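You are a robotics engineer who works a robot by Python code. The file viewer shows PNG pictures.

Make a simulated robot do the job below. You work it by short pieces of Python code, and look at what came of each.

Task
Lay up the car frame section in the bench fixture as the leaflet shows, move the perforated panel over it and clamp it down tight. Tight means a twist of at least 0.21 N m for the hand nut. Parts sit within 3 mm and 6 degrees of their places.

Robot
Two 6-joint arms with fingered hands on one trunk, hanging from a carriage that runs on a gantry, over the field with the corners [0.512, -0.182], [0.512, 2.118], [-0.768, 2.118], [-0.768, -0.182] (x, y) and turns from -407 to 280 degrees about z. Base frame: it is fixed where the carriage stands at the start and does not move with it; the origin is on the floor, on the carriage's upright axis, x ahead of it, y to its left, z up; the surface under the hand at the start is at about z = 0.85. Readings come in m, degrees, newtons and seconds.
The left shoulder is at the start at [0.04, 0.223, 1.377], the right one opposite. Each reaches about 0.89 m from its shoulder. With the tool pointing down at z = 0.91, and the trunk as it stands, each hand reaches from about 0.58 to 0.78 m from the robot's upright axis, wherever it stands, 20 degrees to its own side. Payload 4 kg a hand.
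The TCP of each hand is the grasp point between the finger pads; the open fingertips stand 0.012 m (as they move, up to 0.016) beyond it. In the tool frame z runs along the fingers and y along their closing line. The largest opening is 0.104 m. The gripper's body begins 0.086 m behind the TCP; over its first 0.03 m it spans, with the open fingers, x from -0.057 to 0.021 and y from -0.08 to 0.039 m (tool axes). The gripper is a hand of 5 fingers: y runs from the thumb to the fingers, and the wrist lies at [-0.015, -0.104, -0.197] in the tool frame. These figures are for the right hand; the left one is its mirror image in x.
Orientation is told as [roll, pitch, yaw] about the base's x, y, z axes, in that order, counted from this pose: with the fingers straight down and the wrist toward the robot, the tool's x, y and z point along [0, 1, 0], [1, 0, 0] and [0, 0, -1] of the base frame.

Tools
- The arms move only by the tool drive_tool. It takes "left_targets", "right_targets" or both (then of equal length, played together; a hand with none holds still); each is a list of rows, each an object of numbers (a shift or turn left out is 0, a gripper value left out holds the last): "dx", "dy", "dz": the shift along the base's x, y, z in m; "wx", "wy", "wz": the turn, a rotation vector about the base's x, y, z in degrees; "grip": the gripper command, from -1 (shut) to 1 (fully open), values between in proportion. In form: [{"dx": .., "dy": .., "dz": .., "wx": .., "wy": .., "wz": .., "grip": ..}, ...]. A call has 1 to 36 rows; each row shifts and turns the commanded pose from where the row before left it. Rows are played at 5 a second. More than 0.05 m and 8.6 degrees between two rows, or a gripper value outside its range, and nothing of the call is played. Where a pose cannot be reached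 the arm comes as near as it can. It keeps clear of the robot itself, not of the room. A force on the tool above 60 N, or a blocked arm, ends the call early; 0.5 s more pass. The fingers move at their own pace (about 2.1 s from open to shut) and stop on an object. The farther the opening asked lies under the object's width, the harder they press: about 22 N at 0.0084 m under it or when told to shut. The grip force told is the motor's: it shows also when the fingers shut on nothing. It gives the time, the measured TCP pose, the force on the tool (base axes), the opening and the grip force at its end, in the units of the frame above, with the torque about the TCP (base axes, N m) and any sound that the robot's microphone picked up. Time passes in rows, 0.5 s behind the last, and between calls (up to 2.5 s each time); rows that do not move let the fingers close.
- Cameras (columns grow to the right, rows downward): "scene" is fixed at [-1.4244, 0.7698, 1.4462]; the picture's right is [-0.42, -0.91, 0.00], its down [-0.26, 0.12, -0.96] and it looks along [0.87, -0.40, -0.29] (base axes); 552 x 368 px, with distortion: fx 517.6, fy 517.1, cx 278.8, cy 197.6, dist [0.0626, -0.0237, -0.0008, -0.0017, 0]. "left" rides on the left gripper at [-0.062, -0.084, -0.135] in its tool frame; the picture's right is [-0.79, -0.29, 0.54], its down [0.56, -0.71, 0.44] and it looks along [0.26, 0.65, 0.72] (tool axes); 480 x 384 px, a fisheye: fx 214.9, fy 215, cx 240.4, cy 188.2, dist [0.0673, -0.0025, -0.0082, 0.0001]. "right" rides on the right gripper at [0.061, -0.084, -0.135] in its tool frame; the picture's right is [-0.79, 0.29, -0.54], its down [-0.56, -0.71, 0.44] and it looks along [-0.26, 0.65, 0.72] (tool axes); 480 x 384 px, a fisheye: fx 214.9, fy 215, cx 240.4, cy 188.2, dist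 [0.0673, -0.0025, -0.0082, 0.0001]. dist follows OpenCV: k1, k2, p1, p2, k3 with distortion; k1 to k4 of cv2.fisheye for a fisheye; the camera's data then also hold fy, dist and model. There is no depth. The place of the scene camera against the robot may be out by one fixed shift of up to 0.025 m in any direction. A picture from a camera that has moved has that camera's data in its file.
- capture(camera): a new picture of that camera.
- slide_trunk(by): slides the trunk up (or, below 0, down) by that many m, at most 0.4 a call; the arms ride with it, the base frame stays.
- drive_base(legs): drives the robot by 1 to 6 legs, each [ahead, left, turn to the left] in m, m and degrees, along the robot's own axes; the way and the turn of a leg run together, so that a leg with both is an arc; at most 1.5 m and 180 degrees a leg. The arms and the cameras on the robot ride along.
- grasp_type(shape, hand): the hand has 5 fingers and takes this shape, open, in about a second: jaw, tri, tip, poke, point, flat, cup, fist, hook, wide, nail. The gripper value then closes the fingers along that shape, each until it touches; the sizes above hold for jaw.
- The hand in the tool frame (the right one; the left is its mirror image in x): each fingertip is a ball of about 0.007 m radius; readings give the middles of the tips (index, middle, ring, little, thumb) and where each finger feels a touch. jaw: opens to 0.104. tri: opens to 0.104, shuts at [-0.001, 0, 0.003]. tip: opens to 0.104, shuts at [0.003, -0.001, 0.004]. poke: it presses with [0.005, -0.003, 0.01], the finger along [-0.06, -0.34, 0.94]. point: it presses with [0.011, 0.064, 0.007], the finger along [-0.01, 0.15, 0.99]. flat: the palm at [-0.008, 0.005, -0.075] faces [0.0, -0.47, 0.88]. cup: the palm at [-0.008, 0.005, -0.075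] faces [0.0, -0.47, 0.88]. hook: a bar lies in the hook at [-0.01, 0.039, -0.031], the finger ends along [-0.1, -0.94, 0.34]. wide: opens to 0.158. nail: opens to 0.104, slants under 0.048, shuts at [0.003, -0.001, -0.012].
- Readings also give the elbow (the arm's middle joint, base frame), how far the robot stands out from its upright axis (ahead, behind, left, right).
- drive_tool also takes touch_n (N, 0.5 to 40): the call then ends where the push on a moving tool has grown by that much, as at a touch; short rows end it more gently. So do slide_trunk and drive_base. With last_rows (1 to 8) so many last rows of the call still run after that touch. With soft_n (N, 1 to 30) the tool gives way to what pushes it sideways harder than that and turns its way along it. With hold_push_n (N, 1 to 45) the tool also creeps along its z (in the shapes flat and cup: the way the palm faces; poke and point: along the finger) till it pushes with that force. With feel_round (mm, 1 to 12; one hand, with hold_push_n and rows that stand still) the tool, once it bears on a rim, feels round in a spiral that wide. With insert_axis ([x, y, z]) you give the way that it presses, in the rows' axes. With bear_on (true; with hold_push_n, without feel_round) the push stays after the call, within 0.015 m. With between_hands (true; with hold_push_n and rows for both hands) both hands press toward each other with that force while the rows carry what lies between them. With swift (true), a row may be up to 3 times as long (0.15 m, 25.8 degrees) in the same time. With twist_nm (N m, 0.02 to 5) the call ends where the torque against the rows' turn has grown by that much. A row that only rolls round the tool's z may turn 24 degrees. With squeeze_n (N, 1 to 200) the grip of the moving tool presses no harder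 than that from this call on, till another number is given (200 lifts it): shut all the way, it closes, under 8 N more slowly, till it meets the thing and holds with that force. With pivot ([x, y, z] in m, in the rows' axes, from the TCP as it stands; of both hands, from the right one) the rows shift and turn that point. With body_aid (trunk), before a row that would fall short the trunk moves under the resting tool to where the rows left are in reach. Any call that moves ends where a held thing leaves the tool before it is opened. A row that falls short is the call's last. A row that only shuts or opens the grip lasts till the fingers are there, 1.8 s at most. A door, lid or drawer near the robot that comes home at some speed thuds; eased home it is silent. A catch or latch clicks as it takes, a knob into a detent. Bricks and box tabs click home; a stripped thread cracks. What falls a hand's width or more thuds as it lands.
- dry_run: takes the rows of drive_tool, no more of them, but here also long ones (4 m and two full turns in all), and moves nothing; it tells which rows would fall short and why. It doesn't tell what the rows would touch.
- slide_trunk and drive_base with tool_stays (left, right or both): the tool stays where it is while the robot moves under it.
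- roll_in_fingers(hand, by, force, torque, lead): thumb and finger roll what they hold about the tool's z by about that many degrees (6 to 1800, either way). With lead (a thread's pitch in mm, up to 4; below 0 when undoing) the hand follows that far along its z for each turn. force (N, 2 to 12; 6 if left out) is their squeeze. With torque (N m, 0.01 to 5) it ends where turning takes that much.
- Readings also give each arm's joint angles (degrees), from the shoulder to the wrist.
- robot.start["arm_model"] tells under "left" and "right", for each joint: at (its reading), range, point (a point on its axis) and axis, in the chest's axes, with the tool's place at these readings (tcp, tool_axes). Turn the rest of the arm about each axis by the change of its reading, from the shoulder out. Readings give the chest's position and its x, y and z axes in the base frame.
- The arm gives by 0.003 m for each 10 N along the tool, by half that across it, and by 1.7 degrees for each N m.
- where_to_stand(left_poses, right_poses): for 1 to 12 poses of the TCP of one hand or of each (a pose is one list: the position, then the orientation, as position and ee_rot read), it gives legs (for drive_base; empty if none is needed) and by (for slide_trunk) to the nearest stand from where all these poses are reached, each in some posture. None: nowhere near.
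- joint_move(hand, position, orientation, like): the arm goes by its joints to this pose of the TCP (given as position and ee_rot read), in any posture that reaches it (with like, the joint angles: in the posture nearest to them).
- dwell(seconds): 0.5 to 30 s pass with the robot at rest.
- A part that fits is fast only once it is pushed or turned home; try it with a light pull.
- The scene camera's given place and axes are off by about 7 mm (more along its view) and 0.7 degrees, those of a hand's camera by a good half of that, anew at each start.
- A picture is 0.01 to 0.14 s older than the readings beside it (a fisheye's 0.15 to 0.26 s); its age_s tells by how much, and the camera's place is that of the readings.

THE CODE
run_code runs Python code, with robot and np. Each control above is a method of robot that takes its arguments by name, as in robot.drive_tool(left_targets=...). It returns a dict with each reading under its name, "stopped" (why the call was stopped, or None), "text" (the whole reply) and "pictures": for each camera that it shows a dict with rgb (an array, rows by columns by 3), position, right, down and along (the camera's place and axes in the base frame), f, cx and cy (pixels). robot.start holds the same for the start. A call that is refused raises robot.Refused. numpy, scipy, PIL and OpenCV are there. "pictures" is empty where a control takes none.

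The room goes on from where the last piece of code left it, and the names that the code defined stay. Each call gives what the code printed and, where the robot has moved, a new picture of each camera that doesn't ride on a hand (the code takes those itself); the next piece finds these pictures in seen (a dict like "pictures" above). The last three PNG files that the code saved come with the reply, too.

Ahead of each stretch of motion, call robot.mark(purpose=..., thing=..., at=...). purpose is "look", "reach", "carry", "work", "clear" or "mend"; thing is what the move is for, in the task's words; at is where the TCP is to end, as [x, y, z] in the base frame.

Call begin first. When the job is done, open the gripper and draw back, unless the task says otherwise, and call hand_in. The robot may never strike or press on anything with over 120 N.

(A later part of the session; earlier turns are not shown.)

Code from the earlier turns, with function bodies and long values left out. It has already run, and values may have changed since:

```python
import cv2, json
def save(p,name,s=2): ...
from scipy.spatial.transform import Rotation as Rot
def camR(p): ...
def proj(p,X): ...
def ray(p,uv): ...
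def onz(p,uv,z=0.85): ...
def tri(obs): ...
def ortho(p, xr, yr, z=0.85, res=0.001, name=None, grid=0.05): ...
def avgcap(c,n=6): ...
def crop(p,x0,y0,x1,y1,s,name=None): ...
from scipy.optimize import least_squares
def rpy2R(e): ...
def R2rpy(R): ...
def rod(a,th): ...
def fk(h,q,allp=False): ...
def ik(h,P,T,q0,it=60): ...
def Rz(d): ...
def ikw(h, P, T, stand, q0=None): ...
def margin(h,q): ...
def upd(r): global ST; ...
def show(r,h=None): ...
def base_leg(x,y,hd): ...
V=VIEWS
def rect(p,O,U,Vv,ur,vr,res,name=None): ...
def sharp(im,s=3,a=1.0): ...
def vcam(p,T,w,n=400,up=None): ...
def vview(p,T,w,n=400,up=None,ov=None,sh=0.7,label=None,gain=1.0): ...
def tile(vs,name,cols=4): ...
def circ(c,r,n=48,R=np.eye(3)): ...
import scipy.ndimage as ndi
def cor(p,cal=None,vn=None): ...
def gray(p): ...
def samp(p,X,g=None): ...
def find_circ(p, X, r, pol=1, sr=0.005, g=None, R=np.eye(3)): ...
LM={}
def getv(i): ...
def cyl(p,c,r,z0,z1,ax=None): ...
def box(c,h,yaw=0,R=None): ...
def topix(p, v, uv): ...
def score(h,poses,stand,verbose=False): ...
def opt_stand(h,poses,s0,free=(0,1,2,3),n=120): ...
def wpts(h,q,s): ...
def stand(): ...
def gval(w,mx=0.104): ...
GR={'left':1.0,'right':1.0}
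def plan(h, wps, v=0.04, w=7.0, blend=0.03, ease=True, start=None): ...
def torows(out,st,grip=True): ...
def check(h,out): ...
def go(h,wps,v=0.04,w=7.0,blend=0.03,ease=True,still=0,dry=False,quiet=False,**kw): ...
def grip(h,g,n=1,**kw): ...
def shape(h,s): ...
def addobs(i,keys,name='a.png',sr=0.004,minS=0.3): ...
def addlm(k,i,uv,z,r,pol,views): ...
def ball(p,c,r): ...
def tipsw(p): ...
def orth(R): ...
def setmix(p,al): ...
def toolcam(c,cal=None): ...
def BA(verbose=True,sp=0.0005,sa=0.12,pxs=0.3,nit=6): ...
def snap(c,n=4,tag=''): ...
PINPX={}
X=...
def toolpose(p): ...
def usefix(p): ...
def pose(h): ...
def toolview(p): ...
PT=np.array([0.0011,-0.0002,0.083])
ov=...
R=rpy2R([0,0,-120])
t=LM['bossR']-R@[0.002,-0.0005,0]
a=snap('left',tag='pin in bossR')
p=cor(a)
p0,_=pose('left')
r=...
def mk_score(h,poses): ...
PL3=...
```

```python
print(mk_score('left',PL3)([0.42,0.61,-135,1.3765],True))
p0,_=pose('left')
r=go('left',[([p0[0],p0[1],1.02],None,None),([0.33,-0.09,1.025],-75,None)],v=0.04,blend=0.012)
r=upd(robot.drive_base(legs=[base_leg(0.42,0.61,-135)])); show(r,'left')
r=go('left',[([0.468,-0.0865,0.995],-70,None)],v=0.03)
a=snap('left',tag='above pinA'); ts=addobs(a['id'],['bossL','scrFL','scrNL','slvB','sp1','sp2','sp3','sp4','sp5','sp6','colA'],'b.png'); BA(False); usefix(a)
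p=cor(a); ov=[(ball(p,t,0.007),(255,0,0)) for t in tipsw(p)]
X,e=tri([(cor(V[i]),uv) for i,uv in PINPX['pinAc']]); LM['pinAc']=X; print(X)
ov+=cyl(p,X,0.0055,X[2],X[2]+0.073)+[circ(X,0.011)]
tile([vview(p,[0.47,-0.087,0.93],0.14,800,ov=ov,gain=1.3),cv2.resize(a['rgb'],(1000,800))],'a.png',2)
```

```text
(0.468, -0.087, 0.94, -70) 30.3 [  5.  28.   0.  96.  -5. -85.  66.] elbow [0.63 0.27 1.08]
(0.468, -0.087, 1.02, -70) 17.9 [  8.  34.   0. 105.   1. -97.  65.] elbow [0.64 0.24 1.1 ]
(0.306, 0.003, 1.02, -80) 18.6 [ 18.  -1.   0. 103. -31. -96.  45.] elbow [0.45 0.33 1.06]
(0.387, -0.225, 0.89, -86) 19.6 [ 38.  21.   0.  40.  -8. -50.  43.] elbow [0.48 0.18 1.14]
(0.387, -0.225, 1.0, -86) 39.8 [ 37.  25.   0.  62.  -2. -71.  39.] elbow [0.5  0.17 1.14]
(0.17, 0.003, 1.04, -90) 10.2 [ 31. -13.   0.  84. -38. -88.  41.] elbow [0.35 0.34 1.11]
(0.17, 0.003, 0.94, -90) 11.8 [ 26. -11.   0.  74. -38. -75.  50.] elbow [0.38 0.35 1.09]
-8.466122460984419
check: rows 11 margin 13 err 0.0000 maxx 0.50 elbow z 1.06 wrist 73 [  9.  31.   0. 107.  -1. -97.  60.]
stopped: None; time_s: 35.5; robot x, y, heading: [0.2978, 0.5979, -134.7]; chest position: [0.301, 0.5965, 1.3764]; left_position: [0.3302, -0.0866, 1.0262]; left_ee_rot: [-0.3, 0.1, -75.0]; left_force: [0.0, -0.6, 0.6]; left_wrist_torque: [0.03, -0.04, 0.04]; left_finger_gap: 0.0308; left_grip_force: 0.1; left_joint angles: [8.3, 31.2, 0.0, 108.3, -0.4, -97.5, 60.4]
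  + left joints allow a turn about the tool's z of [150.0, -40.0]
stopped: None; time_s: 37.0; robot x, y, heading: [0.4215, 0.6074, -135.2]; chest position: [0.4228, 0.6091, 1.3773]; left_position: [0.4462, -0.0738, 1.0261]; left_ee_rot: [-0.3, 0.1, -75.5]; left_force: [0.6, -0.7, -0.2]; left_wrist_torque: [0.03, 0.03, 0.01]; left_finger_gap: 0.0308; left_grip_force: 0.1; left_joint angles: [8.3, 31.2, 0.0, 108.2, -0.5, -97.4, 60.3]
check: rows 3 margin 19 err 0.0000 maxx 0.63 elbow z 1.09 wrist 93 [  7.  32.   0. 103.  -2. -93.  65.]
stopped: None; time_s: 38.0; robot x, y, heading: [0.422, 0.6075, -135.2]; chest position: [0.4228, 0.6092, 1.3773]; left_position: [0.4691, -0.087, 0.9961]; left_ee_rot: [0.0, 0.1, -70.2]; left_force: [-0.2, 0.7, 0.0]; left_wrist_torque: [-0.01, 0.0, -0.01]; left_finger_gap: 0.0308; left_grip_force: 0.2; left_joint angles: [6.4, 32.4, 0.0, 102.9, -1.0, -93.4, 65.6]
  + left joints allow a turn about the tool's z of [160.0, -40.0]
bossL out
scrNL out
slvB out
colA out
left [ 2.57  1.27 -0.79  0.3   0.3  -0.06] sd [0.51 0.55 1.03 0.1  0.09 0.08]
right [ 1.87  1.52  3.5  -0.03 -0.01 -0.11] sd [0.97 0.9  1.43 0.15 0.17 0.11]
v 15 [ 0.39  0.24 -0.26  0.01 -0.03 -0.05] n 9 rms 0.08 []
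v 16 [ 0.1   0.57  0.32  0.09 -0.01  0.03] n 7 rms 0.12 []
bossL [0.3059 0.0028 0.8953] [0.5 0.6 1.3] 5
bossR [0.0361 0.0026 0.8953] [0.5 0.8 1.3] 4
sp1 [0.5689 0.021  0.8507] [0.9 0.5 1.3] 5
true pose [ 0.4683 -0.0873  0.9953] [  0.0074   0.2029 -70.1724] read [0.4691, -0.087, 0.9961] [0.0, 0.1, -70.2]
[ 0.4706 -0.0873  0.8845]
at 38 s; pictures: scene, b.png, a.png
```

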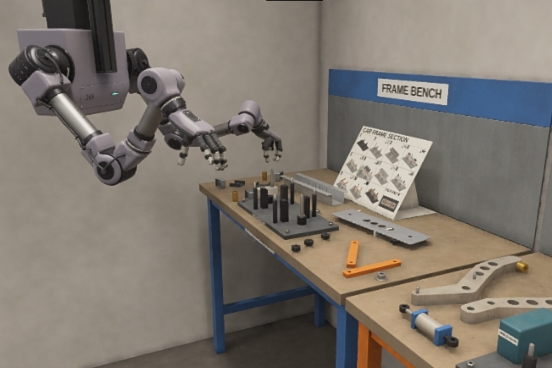

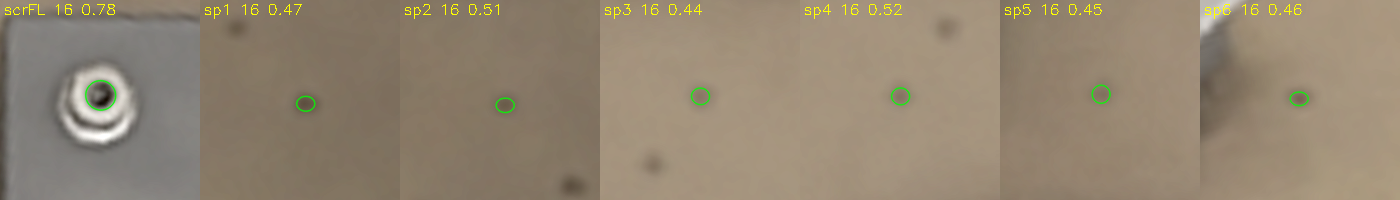

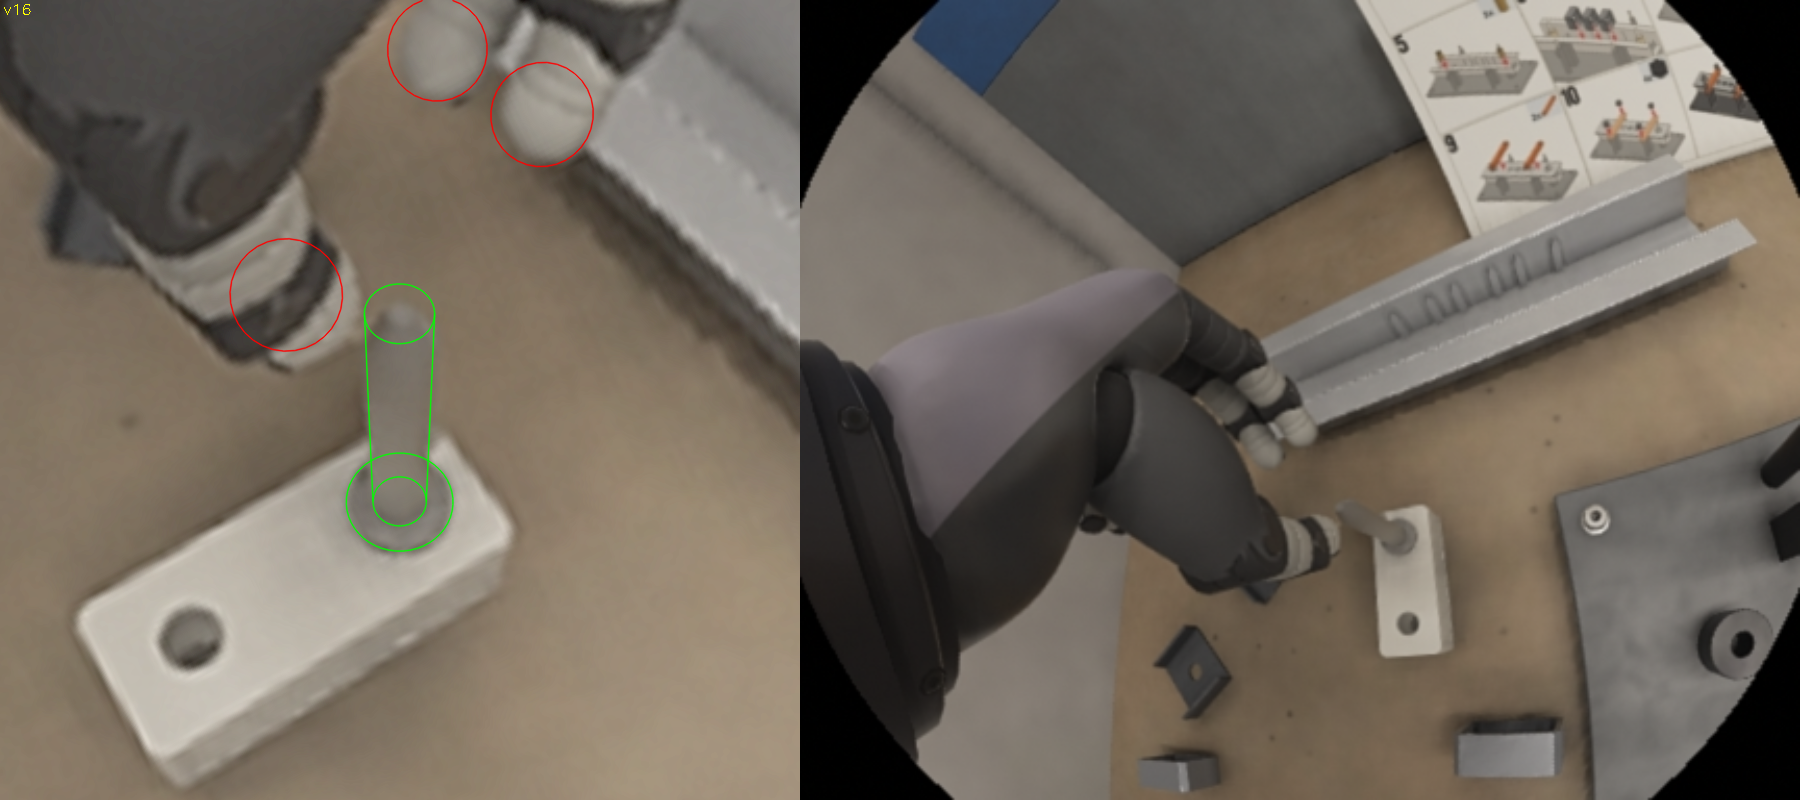

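```python
R=rpy2R([0,0,-70]); tgt=np.array([X[0],X[1],0.937])-R@[0.0018,0.0005,0]
r=go('left',[(tgt+[0,0,0.03],-70,gval(0.028)),(tgt,-70,gval(0.024))],v=0.02,blend=0.01)
r=grip('left',-1,3,squeeze_n=15)
assert r['left_touch'][4] is not None and r['left_touch'][0] is not None and r['left_touch'][1] is not None
a=snap('left',tag='grip pinA'); ts=addobs(a['id'],['scrFL','sp1','sp2','sp3','sp4','sp5','sp6'],None)
robot.mark(purpose='carry',thing='second locating pin',at=[0.305,0.003,0.951])
p0,_=pose('left'); R=rpy2R([0,0,-90]); t=LM['bossL']-R@PT
r=go('left',[(p0+[0,0,0.075],None,None),(t+[0,0,0.035],-90,None),(t+[0,0,0.006],-90,None)],v=0.03,blend=0.015)
a=snap('left',tag='above bossL'); ts=addobs(a['id'],['scrFL','scrNL','sp3','sp4','sp6','colA','scrFR','panL','nut1'],'b.png'); BA(False); usefix(a)
p=cor(a); tp,tR=toolpose(a); tip=tp+tR@PT; print('tip-boss',(tip-LM['bossL'])*1000)
ov=[circ(LM['bossL'],0.006),circ(LM['bossL'],0.016),(circ(tip,0.0055),(255,0,0)),(circ(tp+tR@[0.0013,0,0.052],0.011),(255,0,0))]
q=[toolview(V[i]) for i in (12,a['id'])]
tile([vview(p,LM['bossL']+[0,0,0.01],0.06,600,up=np.array([0,0,1.]),ov=o,gain=1.5) for o in (ov,None)]+[vview(x,[0,0,0.045],0.08,600,up=np.array([0,0,-1.]),gain=1.5) for x in q],'a.png',2)
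```

```text
check: rows 5 margin 23 err 0.0000 maxx 0.63 elbow z 1.08 wrist 84 [  5.  28.   0.  95.  -6. -84.  66.]
stopped: None; time_s: 39.3; robot x, y, heading: [0.422, 0.6075, -135.2]; chest position: [0.4229, 0.6092, 1.3773]; left_position: [0.4691, -0.0864, 0.939]; left_ee_rot: [0.0, -0.1, -69.6]; left_force: [-0.2, 0.1, -0.1]; left_wrist_torque: [0.02, 0.01, 0.01]; left_finger_gap: 0.022; left_grip_force: 0.1; left_joint angles: [4.7, 28.0, 0.0, 95.3, -5.7, -84.6, 66.7]
  + left joints allow a turn about the tool's z of [180.0, -70.0]
stopped: None; time_s: 41.3; robot x, y, heading: [0.422, 0.6075, -135.2]; chest position: [0.4229, 0.6092, 1.3773]; left_position: [0.4692, -0.0864, 0.9387]; left_ee_rot: [0.0, -0.1, -69.6]; left_force: [-0.5, -0.1, 0.2]; left_wrist_torque: [0.01, -0.01, 0.01]; left_finger_gap: 0.0036; left_grip_force: 10.6; left_joint angles: [4.7, 27.9, 0.0, 95.2, -5.8, -84.5, 66.7]
  + left_mean force [0.04, -0.01, 0.13]
  + left_touch [[-0.0025, 0.0038, 0.0034], [0.0088, 0.006, 0.004], None, None, [0.0027, -0.0037, 0.0031]]
  + right_mean force [-0.18, -0.1, 0.08]
  + left joints allow a turn about the tool's z of [180.0, -70.0]
tips [[-0.0061, 0.0063, 0.0037], [0.0107, 0.0102, 0.0039], [0.0269, -0.0072, -0.0633], [0.0423, -0.0082, -0.0681], [-0.0001, -0.0079, 0.0033]]
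check: rows 11 margin 18 err 0.0000 maxx 0.63 elbow z 1.05 wrist 87 [ 13.   1.   0. 103. -25. -88.  40.]
stopped: None; time_s: 43.9; robot x, y, heading: [0.422, 0.6075, -135.2]; chest position: [0.4228, 0.6093, 1.3773]; left_position: [0.3035, 0.0023, 0.9811]; left_ee_rot: [-0.1, -0.1, -90.3]; left_force: [0.3, 0.1, -1.2]; left_wrist_torque: [-0.03, 0.01, 0.02]; left_finger_gap: 0.0026; left_grip_force: 15.1; left_joint angles: [13.2, 0.5, 0.0, 102.5, -24.7, -87.7, 39.5]
  + left_touch [[-0.0022, 0.0023, 0.0038], [0.0072, 0.0067, 0.0043], None, None, [0.0016, -0.0025, 0.0033]]
  + left joints allow a turn about the tool's z of [140.0, -60.0]
nut1 out
left [ 2.63  1.49 -0.7   0.34  0.28 -0.1 ] sd [0.49 0.52 0.95 0.09 0.08 0.07]
right [ 1.94  1.59  3.58 -0.01  0.02 -0.13] sd [0.96 0.9  1.37 0.15 0.17 0.11]
v 17 [-0.38  0.59 -0.62  0.04  0.02 -0.06] n 7 rms 0.09 []
v 18 [ 0.5  -0.48  0.84 -0.09  0.04  0.01] n 5 rms 0.29 []
bossL [0.3059 0.0026 0.8949] [0.5 0.5 1.3] 5
bossR [0.0361 0.0024 0.8949] [0.5 0.8 1.3] 4
sp1 [0.5692 0.0209 0.8504] [0.8 0.5 1.2] 6
true pose [0.3028 0.0021 0.9826] [ -0.078   -0.1769 -90.2318] read [0.3035, 0.0023, 0.9811] [-0.1, -0.1, -90.3]
tip-boss [-2.1161 -0.558   4.6749]
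at 44 s; pictures: scene, b.png, a.png
```

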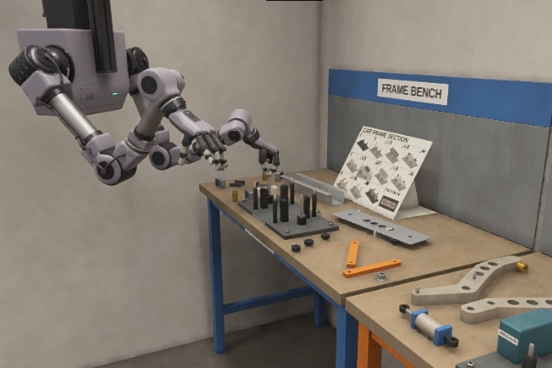

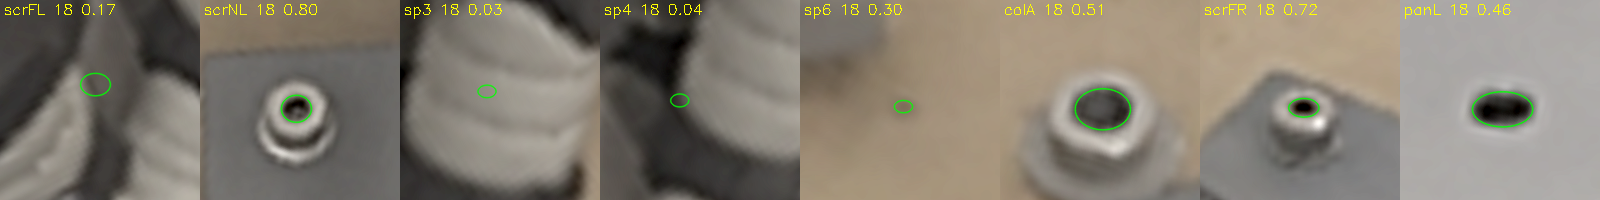

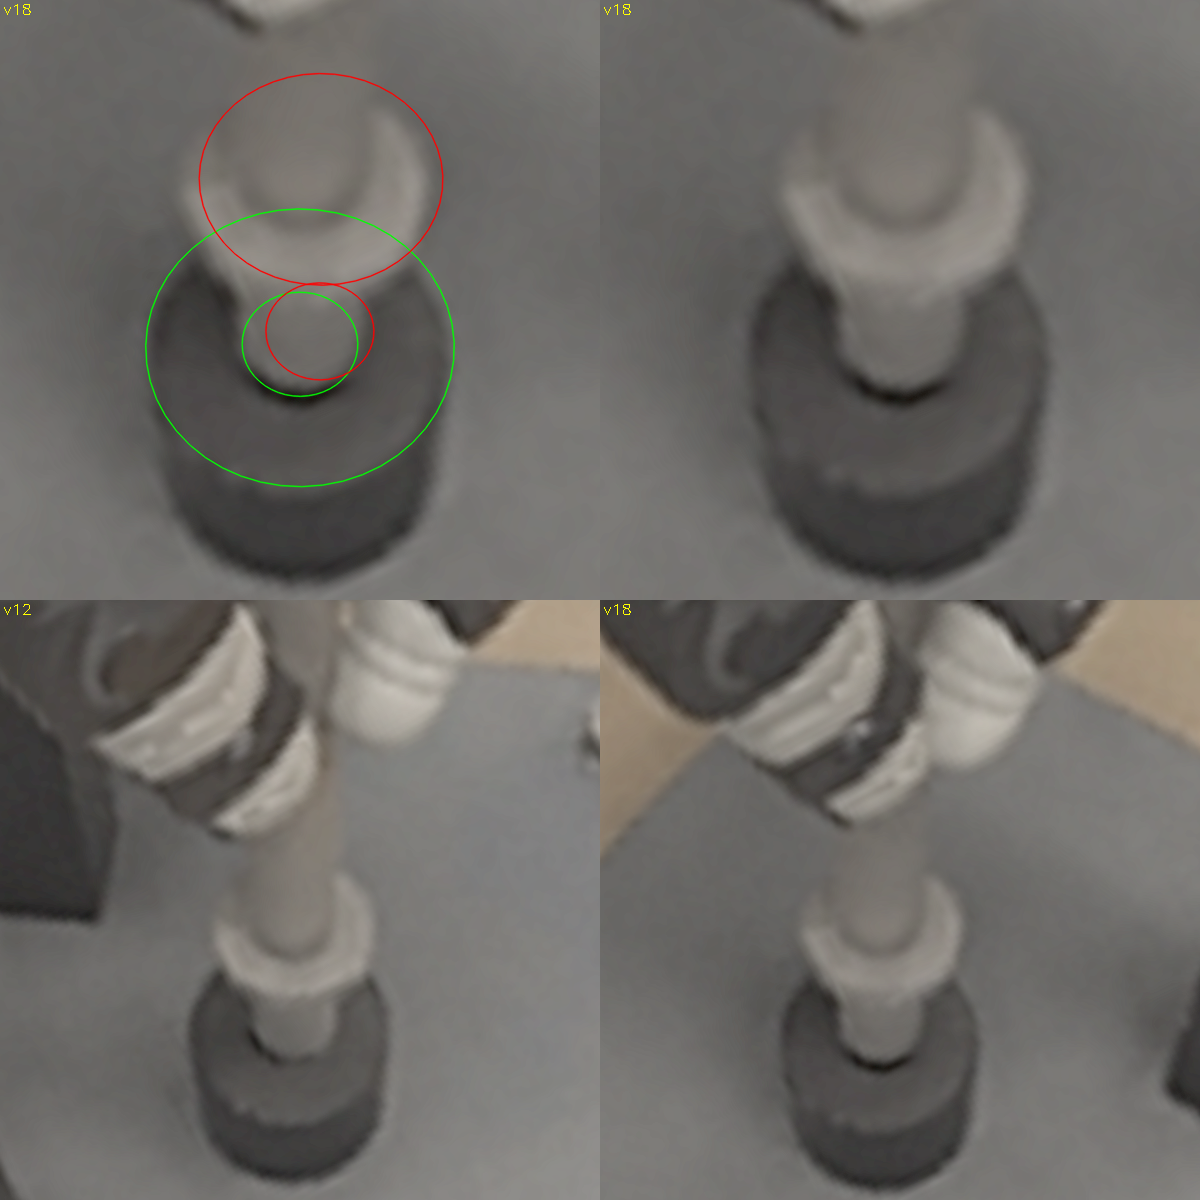

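```python
p0,_=pose('left')
r=go('left',[([p0[0],p0[1],0.974],None,None),([p0[0],p0[1]+0.002,0.969],None,None),([p0[0],p0[1]+0.002,0.948],None,None)],v=0.004,blend=0,ease=False,touch_n=10)
a=snap('left',tag='pin in bossL'); ts=addobs(a['id'],['scrNL','colA','scrFR','panL'],None); BA(False); usefix(a); p=cor(a)
tile([vview(p,LM['bossL']+[0,0,0.02],0.1,600,up=np.array([0,0,1.]),gain=1.5),cv2.resize(a['rgb'],(750,600))],'a.png',2)
```

```text
check: rows 9 margin 23 err 0.0000 maxx 0.55 elbow z 1.05 wrist 82 [ 11.   0.   0.  99. -25. -82.  42.]
stopped: stopped in row 5 (left hand): the force on the tool changed by as much as was asked; the commanded pose now lies on the row's line, as far along as the tool got; time_s: 45.4; robot x, y, heading: [0.422, 0.6075, -135.2]; chest position: [0.4229, 0.609, 1.3772]; left_position: [0.3044, 0.0033, 0.9766]; left_ee_rot: [-0.2, -0.7, -90.2]; left_force: [0.8, -0.1, 2.7]; left_wrist_torque: [-0.05, -0.03, -0.01]; left_finger_gap: 0.0031; left_grip_force: 15.2; left_joint angles: [12.3, 0.4, 0.0, 102.2, -25.2, -86.3, 40.2]
  + left_touch [[-0.0021, 0.0024, 0.0023], [0.0084, 0.0079, 0.0038], None, None, [0.0021, -0.0014, 0.0021]]
  + left joints allow a turn about the tool's z of [140.0, -60.0]
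  + stopped in row 5 (left hand) the force on the tool changed by as much as was asked; the commanded pose now lies on the row's line, as far along as the tool got
left [ 2.64  1.52 -0.84  0.35  0.29 -0.09] sd [0.49 0.51 0.92 0.09 0.08 0.07]
right [ 1.92  1.59  3.41 -0.01  0.02 -0.12] sd [0.96 0.9  1.35 0.15 0.17 0.11]
v 18 [ 0.51 -0.52  0.85 -0.09  0.05  0.01] n 5 rms 0.36 []
v 19 [-0.17  0.18 -0.18  0.02  0.01  0.01] n 4 rms 0.07 []
bossL [0.3059 0.0027 0.8951] [0.5 0.5 1.2] 5
bossR [0.0361 0.0025 0.895 ] [0.5 0.8 1.2] 4
sp1 [0.569  0.0209 0.8506] [0.8 0.5 1.2] 6
true pose [0.3034 0.003  0.9756] [ -0.1126  -0.5747 -90.1416] read [0.3044, 0.0033, 0.9766] [-0.2, -0.7, -90.2]
at 45 s; pictures: scene, a.png
```

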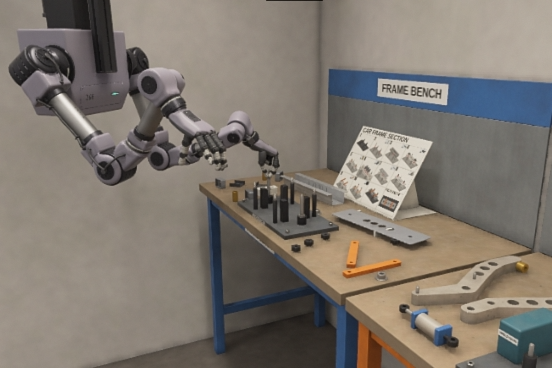

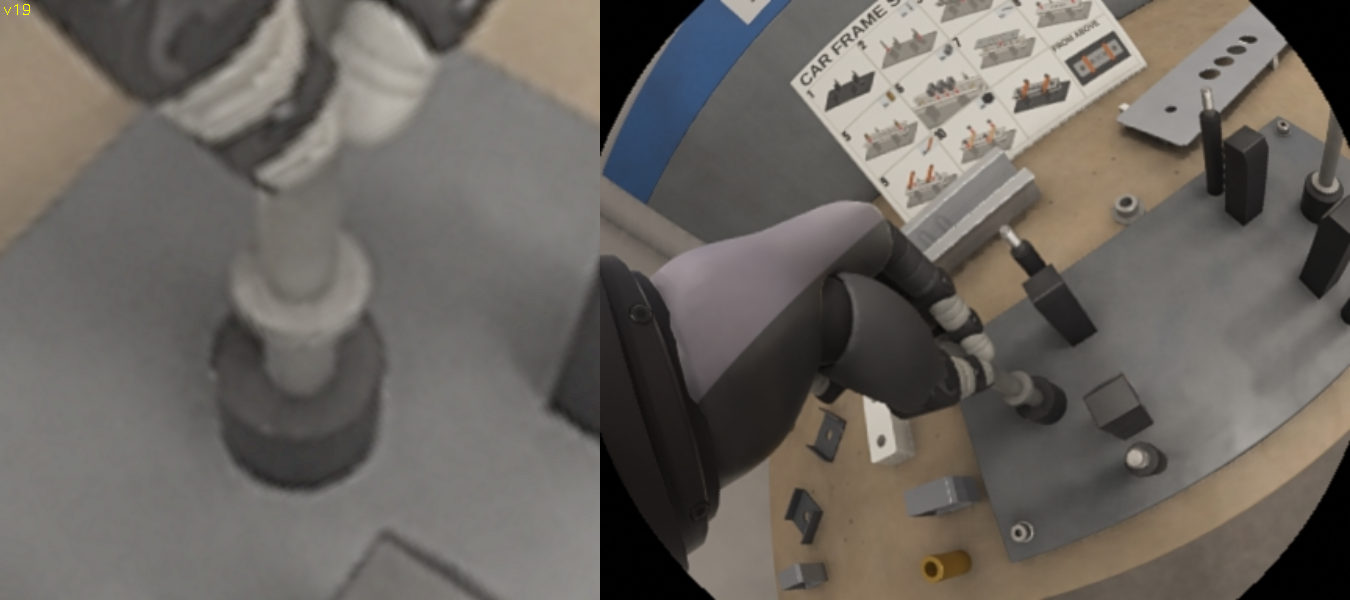

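```python
ov=[circ(LM['bossL'],0.006),circ(LM['bossL'],0.016)]
p2=cor(V[13]); ov2=[circ(LM['bossR'],0.006),circ(LM['bossR'],0.016)]
p3=cor(V[18])
tile([vview(p,LM['bossL'],0.04,530,up=np.array([0,0,1.]),ov=o,gain=1.8) for o in (ov,None)]+[vview(p3,LM['bossL'],0.04,530,up=np.array([0,0,1.]),gain=1.8)]+[vview(p2,LM['bossR'],0.04,530,up=np.array([0,0,1.]),ov=o,gain=1.8) for o in (ov2,None)]+[vview(cor(V[11]),LM['bossR'],0.04,530,up=np.array([0,0,1.]),ov=ov2,gain=1.8)],'a.png',3)
```

```text
at 45 s; pictures: a.png
```

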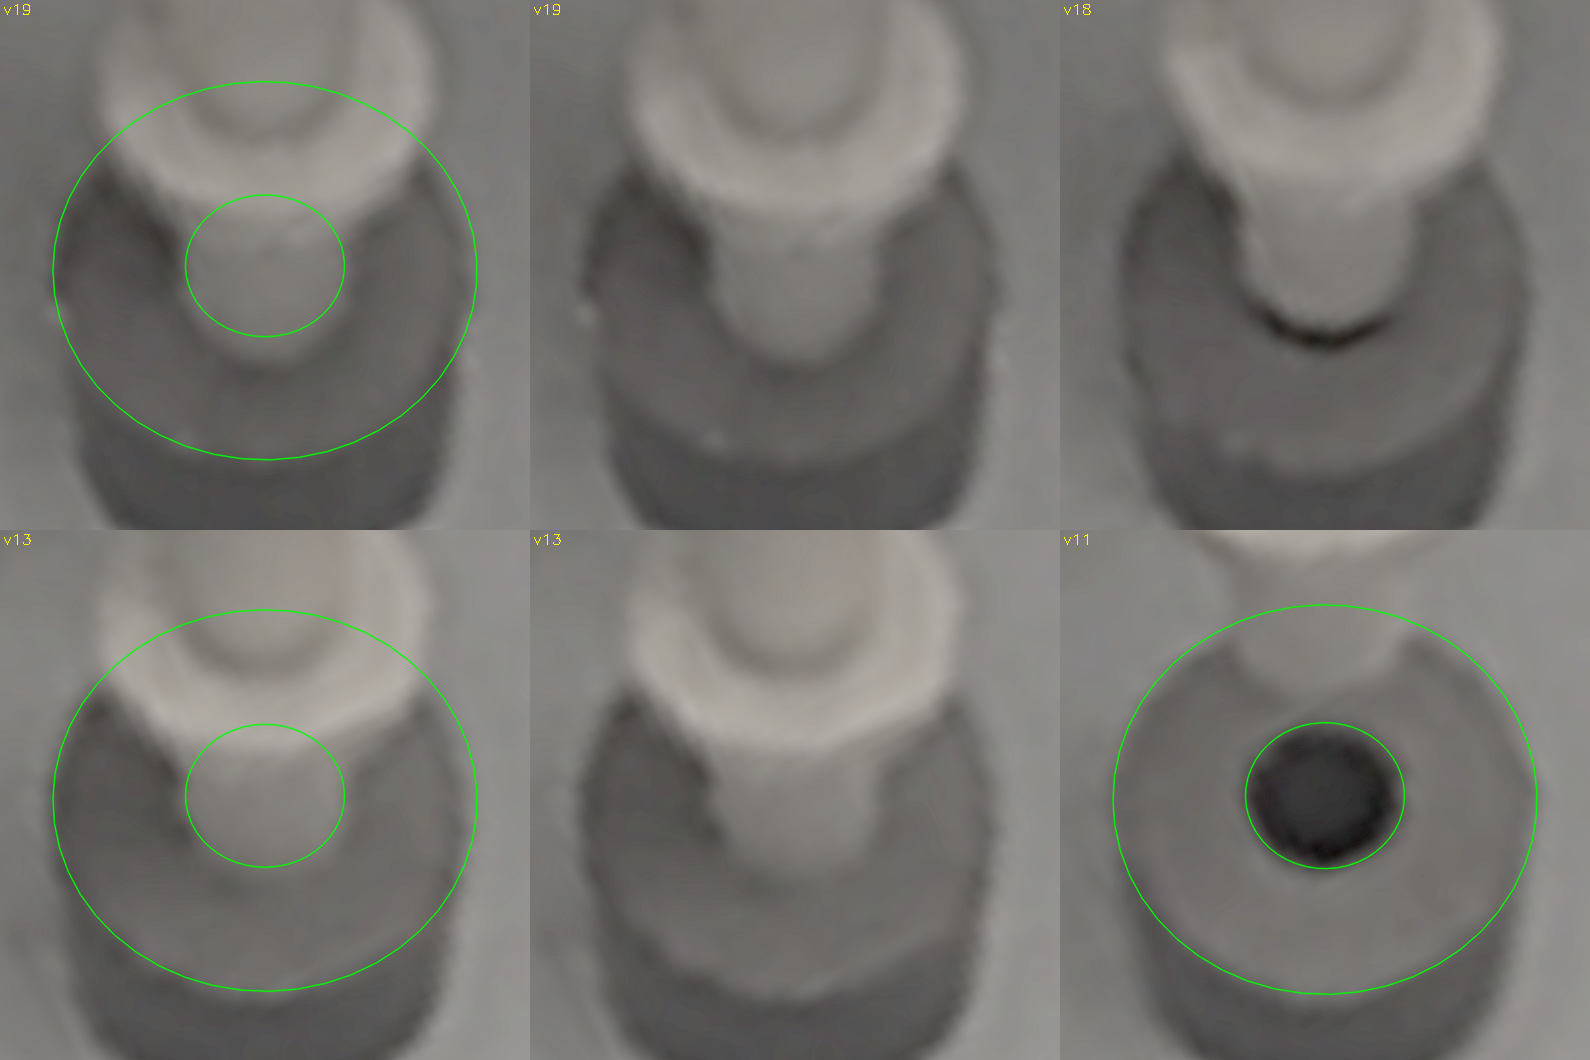

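```python
robot.mark(purpose='mend',thing='second locating pin',at=[0.304,0.003,0.951])
r=upd(robot.drive_tool(left_targets=[dict(dz=0.003),dict(dx=0.0012,dy=-0.0017),dict(dx=0),dict(dz=-0.003),dict(dz=-0.003),dict(dz=-0.003)],touch_n=6)); show(r,'left')
a=snap('left',tag='pin in bossL'); ts=addobs(a['id'],['scrNL','colA','scrFR','panL'],None); BA(False); usefix(a); p=cor(a)
tile([vview(p,LM['bossL'],0.04,530,up=np.array([0,0,1.]),ov=o,gain=1.8) for o in (ov,None)],'a.png',2)
```

```text
stopped: stopped in row 6 (left hand): the force on the tool changed by as much as was asked; the commanded pose now lies on the row's line, as far along as the tool got; time_s: 47.2; robot x, y, heading: [0.422, 0.6075, -135.2]; chest position: [0.4229, 0.609, 1.3772]; left_position: [0.3053, 0.0006, 0.9765]; left_ee_rot: [0.2, -0.3, -90.2]; left_force: [-0.5, 0.5, 2.5]; left_wrist_torque: [0.0, -0.01, 0.0]; left_finger_gap: 0.0024; left_grip_force: 14.7; left_joint angles: [12.7, 0.7, 0.0, 101.8, -24.7, -86.8, 40.1]
  + left_touch [[-0.0025, 0.003, 0.0029], [0.0081, 0.0081, 0.004], None, None, [0.0022, -0.0027, 0.0037]]
  + left joints allow a turn about the tool's z of [140.0, -60.0]
  + stopped in row 6 (left hand) the force on the tool changed by as much as was asked; the commanded pose now lies on the row's line, as far along as the tool got
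left [ 2.66  1.53 -1.07  0.37  0.3  -0.07] sd [0.49 0.51 0.91 0.09 0.08 0.07]
right [ 1.89  1.58  3.18 -0.03  0.03 -0.11] sd [0.96 0.9  1.34 0.15 0.17 0.11]
v 19 [-0.06  0.11 -0.07  0.01  0.   -0.  ] n 4 rms 0.05 []
v 20 [-0.54  0.34 -0.39  0.05  0.03 -0.04] n 4 rms 0.12 []
bossL [0.3058 0.0028 0.8953] [0.5 0.5 1.2] 5
bossR [0.0361 0.0027 0.8953] [0.5 0.8 1.2] 4
sp1 [0.5689 0.0208 0.8509] [0.8 0.5 1.2] 6
true pose [0.3036 0.0014 0.9761] [  0.2141  -0.1818 -90.1559] read [0.3053, 0.0006, 0.9765] [0.2, -0.3, -90.2]
at 47 s; pictures: scene, a.png
```

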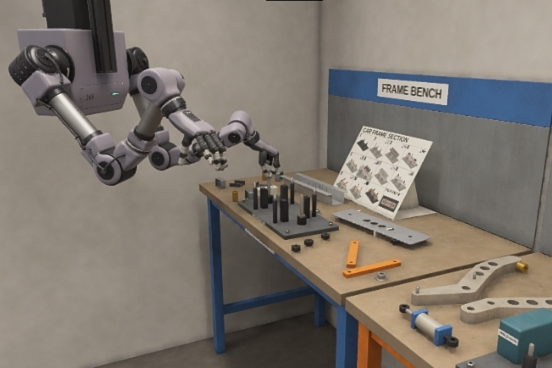

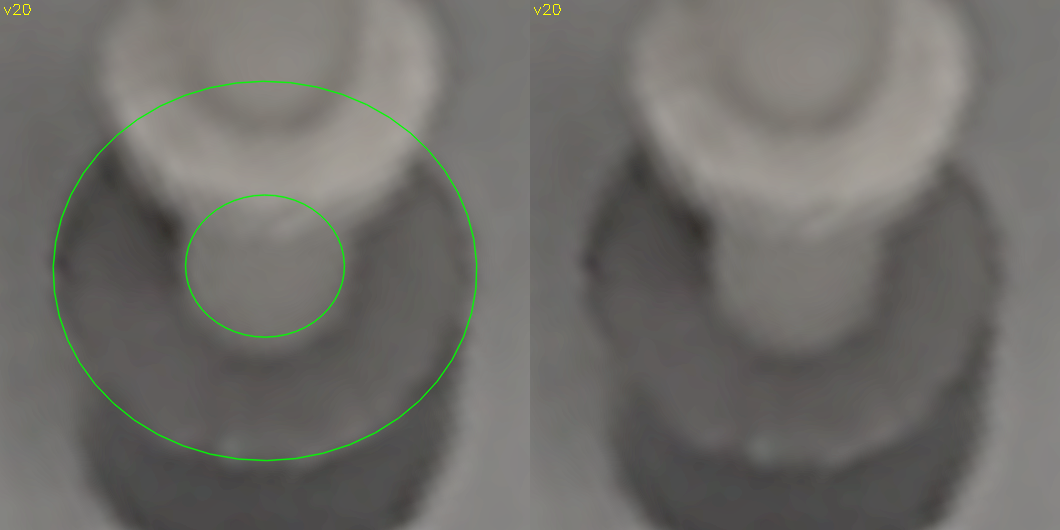

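```python
r=upd(robot.drive_tool(left_targets=[dict(dz=0.004),dict(dx=0.0012,dy=-0.0014),dict(dx=0)])); show(r,'left')
a=snap('left',tag='pin over bossL'); ts=addobs(a['id'],['scrNL','colA','scrFR','panL'],None); BA(False); usefix(a); p=cor(a)
tp,tR=toolpose(a); h=tp[2]-0.976; print('h',h)
tile([vview(p,LM['bossL'],0.04,530,up=np.array([0,0,1.]),ov=o,gain=1.8) for o in (ov+[(circ(LM['bossL']+[0,0,h],0.0055),(255,0,0))],None)],'a.png',2)
```

```text
stopped: None; time_s: 47.9; robot x, y, heading: [0.422, 0.6075, -135.2]; chest position: [0.4229, 0.6091, 1.3773]; left_position: [0.3048, 0.0022, 0.9794]; left_ee_rot: [0.1, -0.2, -90.2]; left_force: [0.4, 0.6, -0.8]; left_wrist_torque: [0.0, -0.01, 0.0]; left_finger_gap: 0.0026; left_grip_force: 15.1; left_joint angles: [12.8, 1.1, 0.0, 102.4, -24.2, -87.4, 39.9]
  + left_touch [[-0.0022, 0.0026, 0.0026], [0.0083, 0.0081, 0.0044], None, None, [0.0019, -0.0018, 0.0025]]
  + left joints allow a turn about the tool's z of [140.0, -60.0]
left [ 2.66  1.53 -1.16  0.37  0.3  -0.07] sd [0.49 0.51 0.89 0.09 0.08 0.07]
right [ 1.87  1.58  3.06 -0.04  0.03 -0.1 ] sd [0.96 0.9  1.34 0.15 0.17 0.11]
v 20 [-0.5   0.31 -0.3   0.04  0.03 -0.05] n 4 rms 0.11 []
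v 21 [-0.15  0.2  -0.38  0.04 -0.01  0.03] n 4 rms 0.15 []
bossL [0.3058 0.0028 0.8955] [0.5 0.5 1.2] 5
bossR [0.0361 0.0028 0.8955] [0.5 0.7 1.2] 4
sp1 [0.5688 0.0208 0.851 ] [0.7 0.5 1.2] 6
true pose [0.3049 0.0018 0.9791] [  0.154   -0.0578 -90.1848] read [0.3048, 0.0022, 0.9794] [0.1, -0.2, -90.2]
h 0.0031292569282768135
at 48 s; pictures: scene, a.png
```

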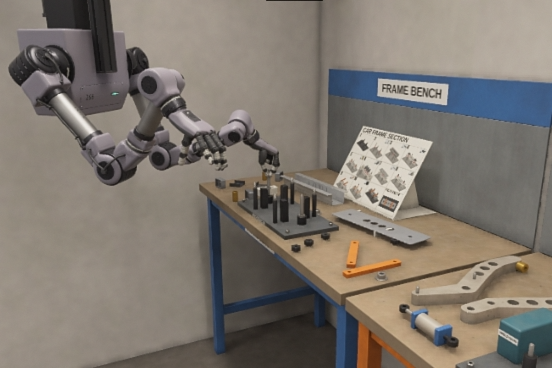

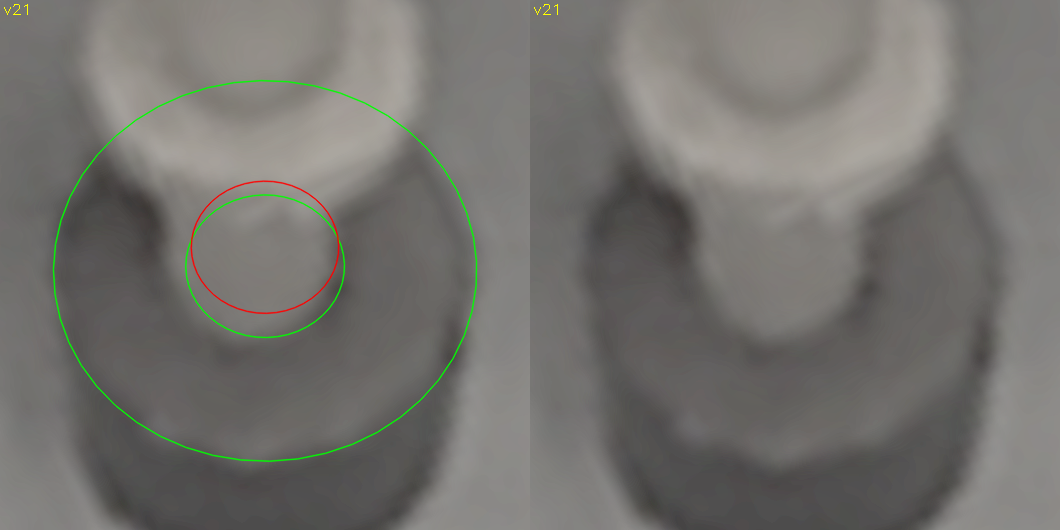

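```python
def align(R,d,to=(0,0,-1)):
    a=R@np.array(d,float); a/=np.linalg.norm(a); c=np.cross(a,to); s=np.linalg.norm(c)
    return Rot.from_rotvec(c/(s+1e-12)*np.arctan2(s,a@np.array(to))).as_matrix()@R
PT2=np.array([0.0004,-0.0035,0.0807]); Rn=align(tR,PT2-[0.0035,0.0035,0.003]); t=LM['bossL']-Rn@PT2; print(t,R2rpy(Rn))
r=go('left',[(t+[0,0,0.007],Rn,None),(t+[0,0,0.0025],Rn,None)],v=0.004,w=3,blend=0,ease=False)
a=snap('left',tag='pin over bossL'); ts=addobs(a['id'],['scrNL','colA','scrFR','panL'],None); BA(False); usefix(a); p=cor(a)
tp,tR=toolpose(a); tip=tp+tR@PT2; h=tip[2]-LM['bossL'][2]; print('tip',(tip-LM['bossL'])*1000)
tile([vview(p,LM['bossL'],0.04,530,up=np.array([0,0,1.]),ov=o,gain=1.8) for o in (ov+[(circ(LM['bossL']+[0,0,h],0.0055),(255,0,0))],None)],'a.png',2)
```

```text
[0.3022 0.0066 0.9761] [  2.2847  -5.1438 -90.2816]
check: rows 3 margin 20 err 0.0000 maxx 0.55 elbow z 1.05 wrist 82 [ 11.  -3.   0. 102. -33. -82.  39.]
stopped: None; time_s: 49.0; robot x, y, heading: [0.422, 0.6075, -135.2]; chest position: [0.4229, 0.6092, 1.3773]; left_position: [0.3045, 0.0068, 0.979]; left_ee_rot: [2.2, -5.2, -90.3]; left_force: [0.2, 0.4, -1.0]; left_wrist_torque: [0.01, -0.01, 0.01]; left_finger_gap: 0.0026; left_grip_force: 15.5; left_joint angles: [10.8, -2.6, 0.0, 102.2, -32.4, -82.2, 39.3]
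  + left_touch [[-0.0016, 0.0038, 0.0039], [0.0083, 0.0078, 0.0042], None, None, [0.0028, -0.0023, 0.0031]]
  + left joints allow a turn about the tool's z of [140.0, -70.0]
left [ 2.69  1.52 -0.73  0.36  0.3  -0.09] sd [0.49 0.51 0.86 0.08 0.08 0.07]
right [ 1.92  1.61  3.46 -0.02  0.03 -0.12] sd [0.96 0.9  1.31 0.15 0.17 0.11]
v 21 [-0.16  0.28 -0.44  0.05 -0.02  0.03] n 4 rms 0.17 []
v 22 [-0.02 -0.5   0.38 -0.07  0.05  0.01] n 4 rms 0.13 []
bossL [0.3059 0.0026 0.895 ] [0.4 0.5 1.2] 5
bossR [0.0361 0.0025 0.8949] [0.5 0.7 1.2] 4
sp1 [0.5691 0.0207 0.8505] [0.7 0.5 1.1] 6
true pose [0.304  0.0062 0.9792] [  2.1773  -5.2346 -90.2902] read [0.3045, 0.0068, 0.979] [2.2, -5.2, -90.3]
tip [ 1.563  -0.3051  3.6604]
at 49 s; pictures: scene, a.png
```

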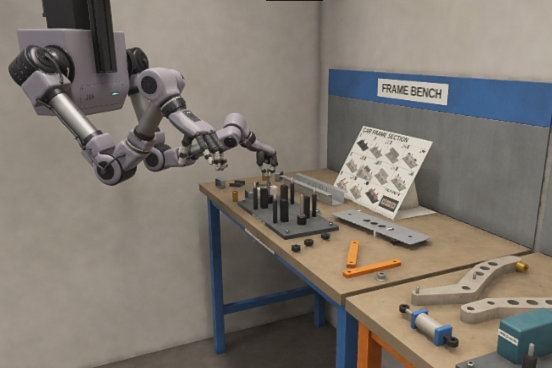

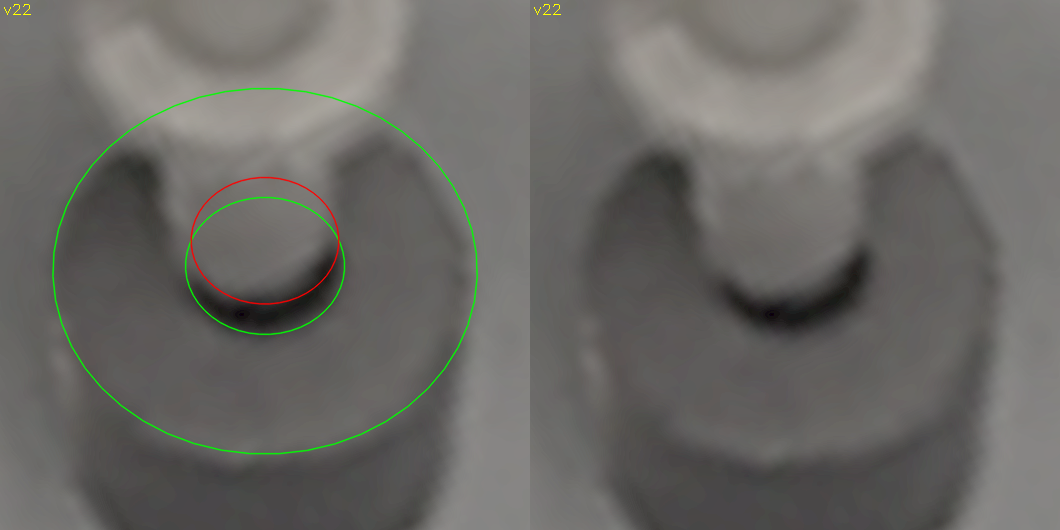

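```python
robot.mark(purpose='work',thing='second locating pin',at=[0.3026,0.0064,0.95])
r=upd(robot.drive_tool(left_targets=[dict(dx=-0.0014,dy=0.0002),dict(dz=-0.002)]+[dict(dz=-0.004)]*8,touch_n=8)); show(r,'left')
a=snap('left',tag='pin in bossL'); ts=addobs(a['id'],['scrNL','colA','scrFR','panL'],None); BA(False); usefix(a); p=cor(a)
tile([vview(p,LM['bossL'],0.04,530,up=np.array([0,0,1.]),ov=o,gain=1.8) for o in (ov,None)],'a.png',2)
```

```text
stopped: stopped in row 10 (left hand): the force on the tool changed by as much as was asked; the commanded pose now lies on the row's line, as far along as the tool got; time_s: 51.7; robot x, y, heading: [0.422, 0.6075, -135.2]; chest position: [0.4228, 0.609, 1.3772]; left_position: [0.3029, 0.006, 0.9497]; left_ee_rot: [2.2, -5.2, -90.3]; left_force: [0.7, -0.3, 1.6]; left_wrist_torque: [-0.01, -0.02, 0.0]; left_finger_gap: 0.003; left_grip_force: 15.2; left_joint angles: [9.2, -2.7, 0.0, 98.4, -32.9, -77.6, 42.2]
  + left_touch [[-0.0005, 0.0016, 0.0028], [0.008, 0.0069, 0.0032], None, None, [0.0023, -0.0028, 0.0016]]
  + left joints allow a turn about the tool's z of [150.0, -80.0]
  + stopped in row 10 (left hand) the force on the tool changed by as much as was asked; the commanded pose now lies on the row's line, as far along as the tool got
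left [ 2.69  1.53 -0.78  0.37  0.3  -0.09] sd [0.49 0.5  0.82 0.08 0.08 0.06]
right [ 1.92  1.61  3.4  -0.02  0.03 -0.12] sd [0.96 0.9  1.29 0.15 0.17 0.11]
v 22 [ 0.02 -0.51  0.4  -0.07  0.05  0.01] n 4 rms 0.13 []
v 23 [-0.39 -0.01 -0.07 -0.03  0.05 -0.  ] n 4 rms 0.07 []
bossL [0.3059 0.0026 0.895 ] [0.4 0.5 1.1] 5
bossR [0.0361 0.0025 0.895 ] [0.5 0.7 1.1] 4
sp1 [0.569  0.0207 0.8506] [0.7 0.5 1.1] 6
true pose [0.3019 0.0061 0.9498] [  2.1591  -5.2098 -90.2641] read [0.3029, 0.006, 0.9497] [2.2, -5.2, -90.3]
at 52 s; pictures: scene, a.png
```

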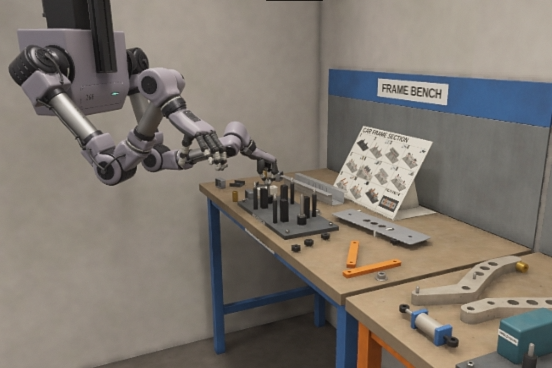

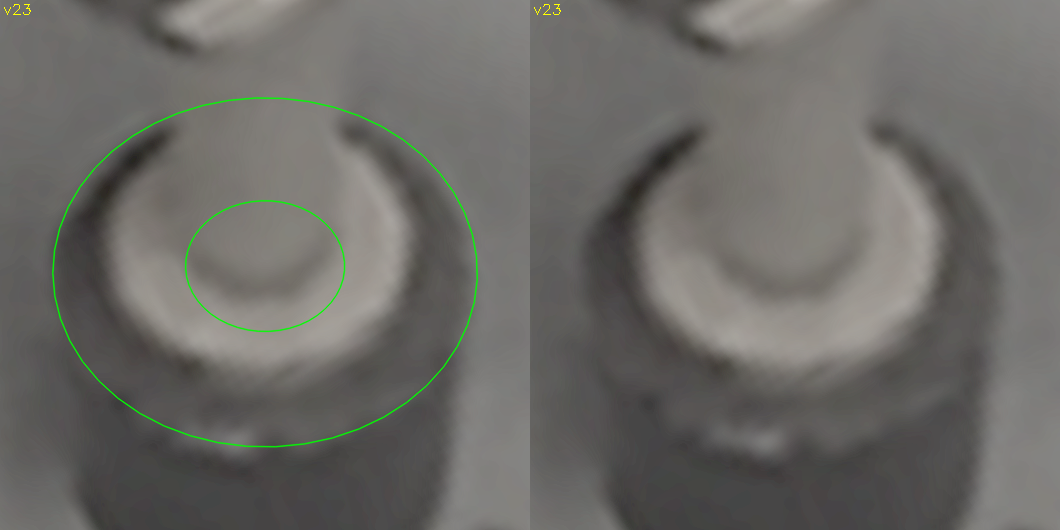

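```python
def seg(a,b,n=12,m=0.06): 
    t=np.linspace(m,1-m,n)[:,None]; return np.array(a)*(1-t)+np.array(b)*t
def efit(model,x0,sig,views,srch=(4,2.5,1.5,1.5),thr=3.0,verbose=True,name=None,T=None,w=0.2,n=500,cols=3,gain=1.3):
    # model(x)-> dict name->polyline ; views: list of (p, names or dict name->polarity)
    x=np.array(x0,float); x0=x.copy(); sig=np.array(sig,float); fr=np.where(sig>0)[0]
    cf=[[ndi.spline_filter(np.sqrt(p['rgb'][...,c].astype(np.float32))*16 if False else p['rgb'][...,c].astype(np.float32)) for c in range(3)] for p,_ in views]
    for s in srch:
        M=model(x); obs=[]
        for (p,names),c3 in zip(views,cf):
            for k in names:
                uv=proj(p,M[k]); tg=np.gradient(uv,axis=0); tg/=np.linalg.norm(tg,axis=1,keepdims=True)+1e-9; nr=np.stack([-tg[:,1],tg[:,0]],1)
                ok=(uv[:,0]>4)&(uv[:,0]<p['rgb'].shape[1]-5)&(uv[:,1]>4)&(uv[:,1]<p['rgb'].shape[0]-5)
                if p['model']=='fisheye': ok&=np.hypot(uv[:,0]-240,uv[:,1]-190)<240
                if 'mask' in p: ok&=~p['mask'][np.clip(uv[:,1].astype(int),0,383),np.clip(uv[:,0].astype(int),0,479)]
                if not ok.any(): continue
                d=np.arange(-s-0.5,s+0.51,0.1); prof=0
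                Q=uv[:,None,None,:]+d[None,:,None,None]*nr[:,None,None,:]+np.array([-0.7,0,0.7])[None,None,:,None]*tg[:,None,None,:]
                pr=np.stack([ndi.map_coordinates(c,[Q[...,1],Q[...,0]],order=3,prefilter=False,mode='nearest').mean(2) for c in c3],-1)
                df=pr[:,10:]-pr[:,:-10]; dd=d[5:-5]
                pol=names[k] if isinstance(names,dict) else 0
                g=np.linalg.norm(df,axis=2)/1.732 if pol==0 else pol*df.mean(2)
                j=(g*np.exp(-dd**2/(2*(1.2*s)**2))).argmax(1); gm=g[np.arange(len(j)),j]; ok&=(gm>thr)&(j>0)&(j<len(dd)-1)
                if ok.any(): obs.append((p,k,ok,(uv+dd[j][:,None]*nr)[ok],nr[ok],np.minimum(gm[ok]/12,1)))
        def res(u):
            y=x0.copy(); y[fr]+=u*sig[fr]; M=model(y)
            return np.concatenate([((proj(p,M[k][ok])-q)*nr).sum(1)*wt/0.3 for p,k,ok,q,nr,wt in obs]+[u])
        r=least_squares(res,(x-x0)[fr]/sig[fr],loss='soft_l1',diff_step=None,x_scale=1.0); x=x0.copy(); x[fr]+=r.x*sig[fr]
    if verbose: print('fit',x.round(4),'n',len(r.fun)-len(fr),'med px %.2f'%(np.median(np.abs(r.fun[:-len(fr)]))*0.3))
    if name:
        M=model(x); ts=[]
        for p,names in views:
            t=np.mean([M[k].mean(0) for k in M],0) if T is None else T
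            ts.append(vview(p,t,w,n,ov=[M[k] for k in names],gain=gain))
        tile(ts,name,min(cols,len(ts)))
    return x
def chan(x,R=None):
    cx,cy,z0,yaw,L,W,H,wi,hs=x[:9]; R=Rz(yaw) if R is None else R; c=np.array([cx,cy,z0]); P=lambda a,b,h:c+R@np.array([a,b,h]); M={}
    for s,nm in((1,'N'),(-1,'F')):
        M['out'+nm]=seg(P(-L/2,s*W/2,H),P(L/2,s*W/2,H),30,0.02)
        M['outb'+nm]=seg(P(-L/2,s*W/2,H-0.002),P(L/2,s*W/2,H-0.002),30,0.02)
        M['in'+nm]=seg(P(-L/2,s*wi/2,H),P(L/2,s*wi/2,H),30,0.02)
        for e,en in((1,'L'),(-1,'R')): M['end'+nm+en]=seg(P(e*L/2,s*wi/2,H),P(e*L/2,s*W/2,H),5,0.2)
    for e,en in((1,'L'),(-1,'R')):
        M['hole'+en]=circ(P(e*hs/2,0,0.002),0.006,16,R); M['floor'+en]=seg(P(e*L/2,-wi/2,0.002),P(e*L/2,wi/2,0.002),8,0.15)
    return M
ends=['endNL','endNR','endFL','endFR']
x0=[0.389,-0.228,0.8506,4.5,0.35,0.1,0.046,0.054,0.27]
vs=[(cor(V[1]),['outN','outF','endNL','endFL','holeL','floorL']),(cor(V[2]),['outN','outF']+ends),(cor(V[3]),['outN','outF','holeL','holeR','floorL','floorR']+ends),(cor(V[6]),['outbN','outF']+ends),(cor(V[9]),['outbN','outF']+ends),(cor(V[7]),['outbN','outF','endNL','endFL'])]
M=chan(x0); tile([vview(p,[0.389,-0.228,0.87],0.42,530,ov=[M[k] for k in nm]) for p,nm in vs],'b.png',3)
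CH=efit(chan,x0,[.005,.005,0,2,.01,.01,.005,0,0.002],vs,name='a.png',w=0.42,n=530)
```

```text
fit [ 0.3897 -0.2304  0.8506  4.8951  0.3596  0.0996  0.0462  0.054   0.2694] n 474 med px 0.10
at 52 s; pictures: b.png, a.png
```

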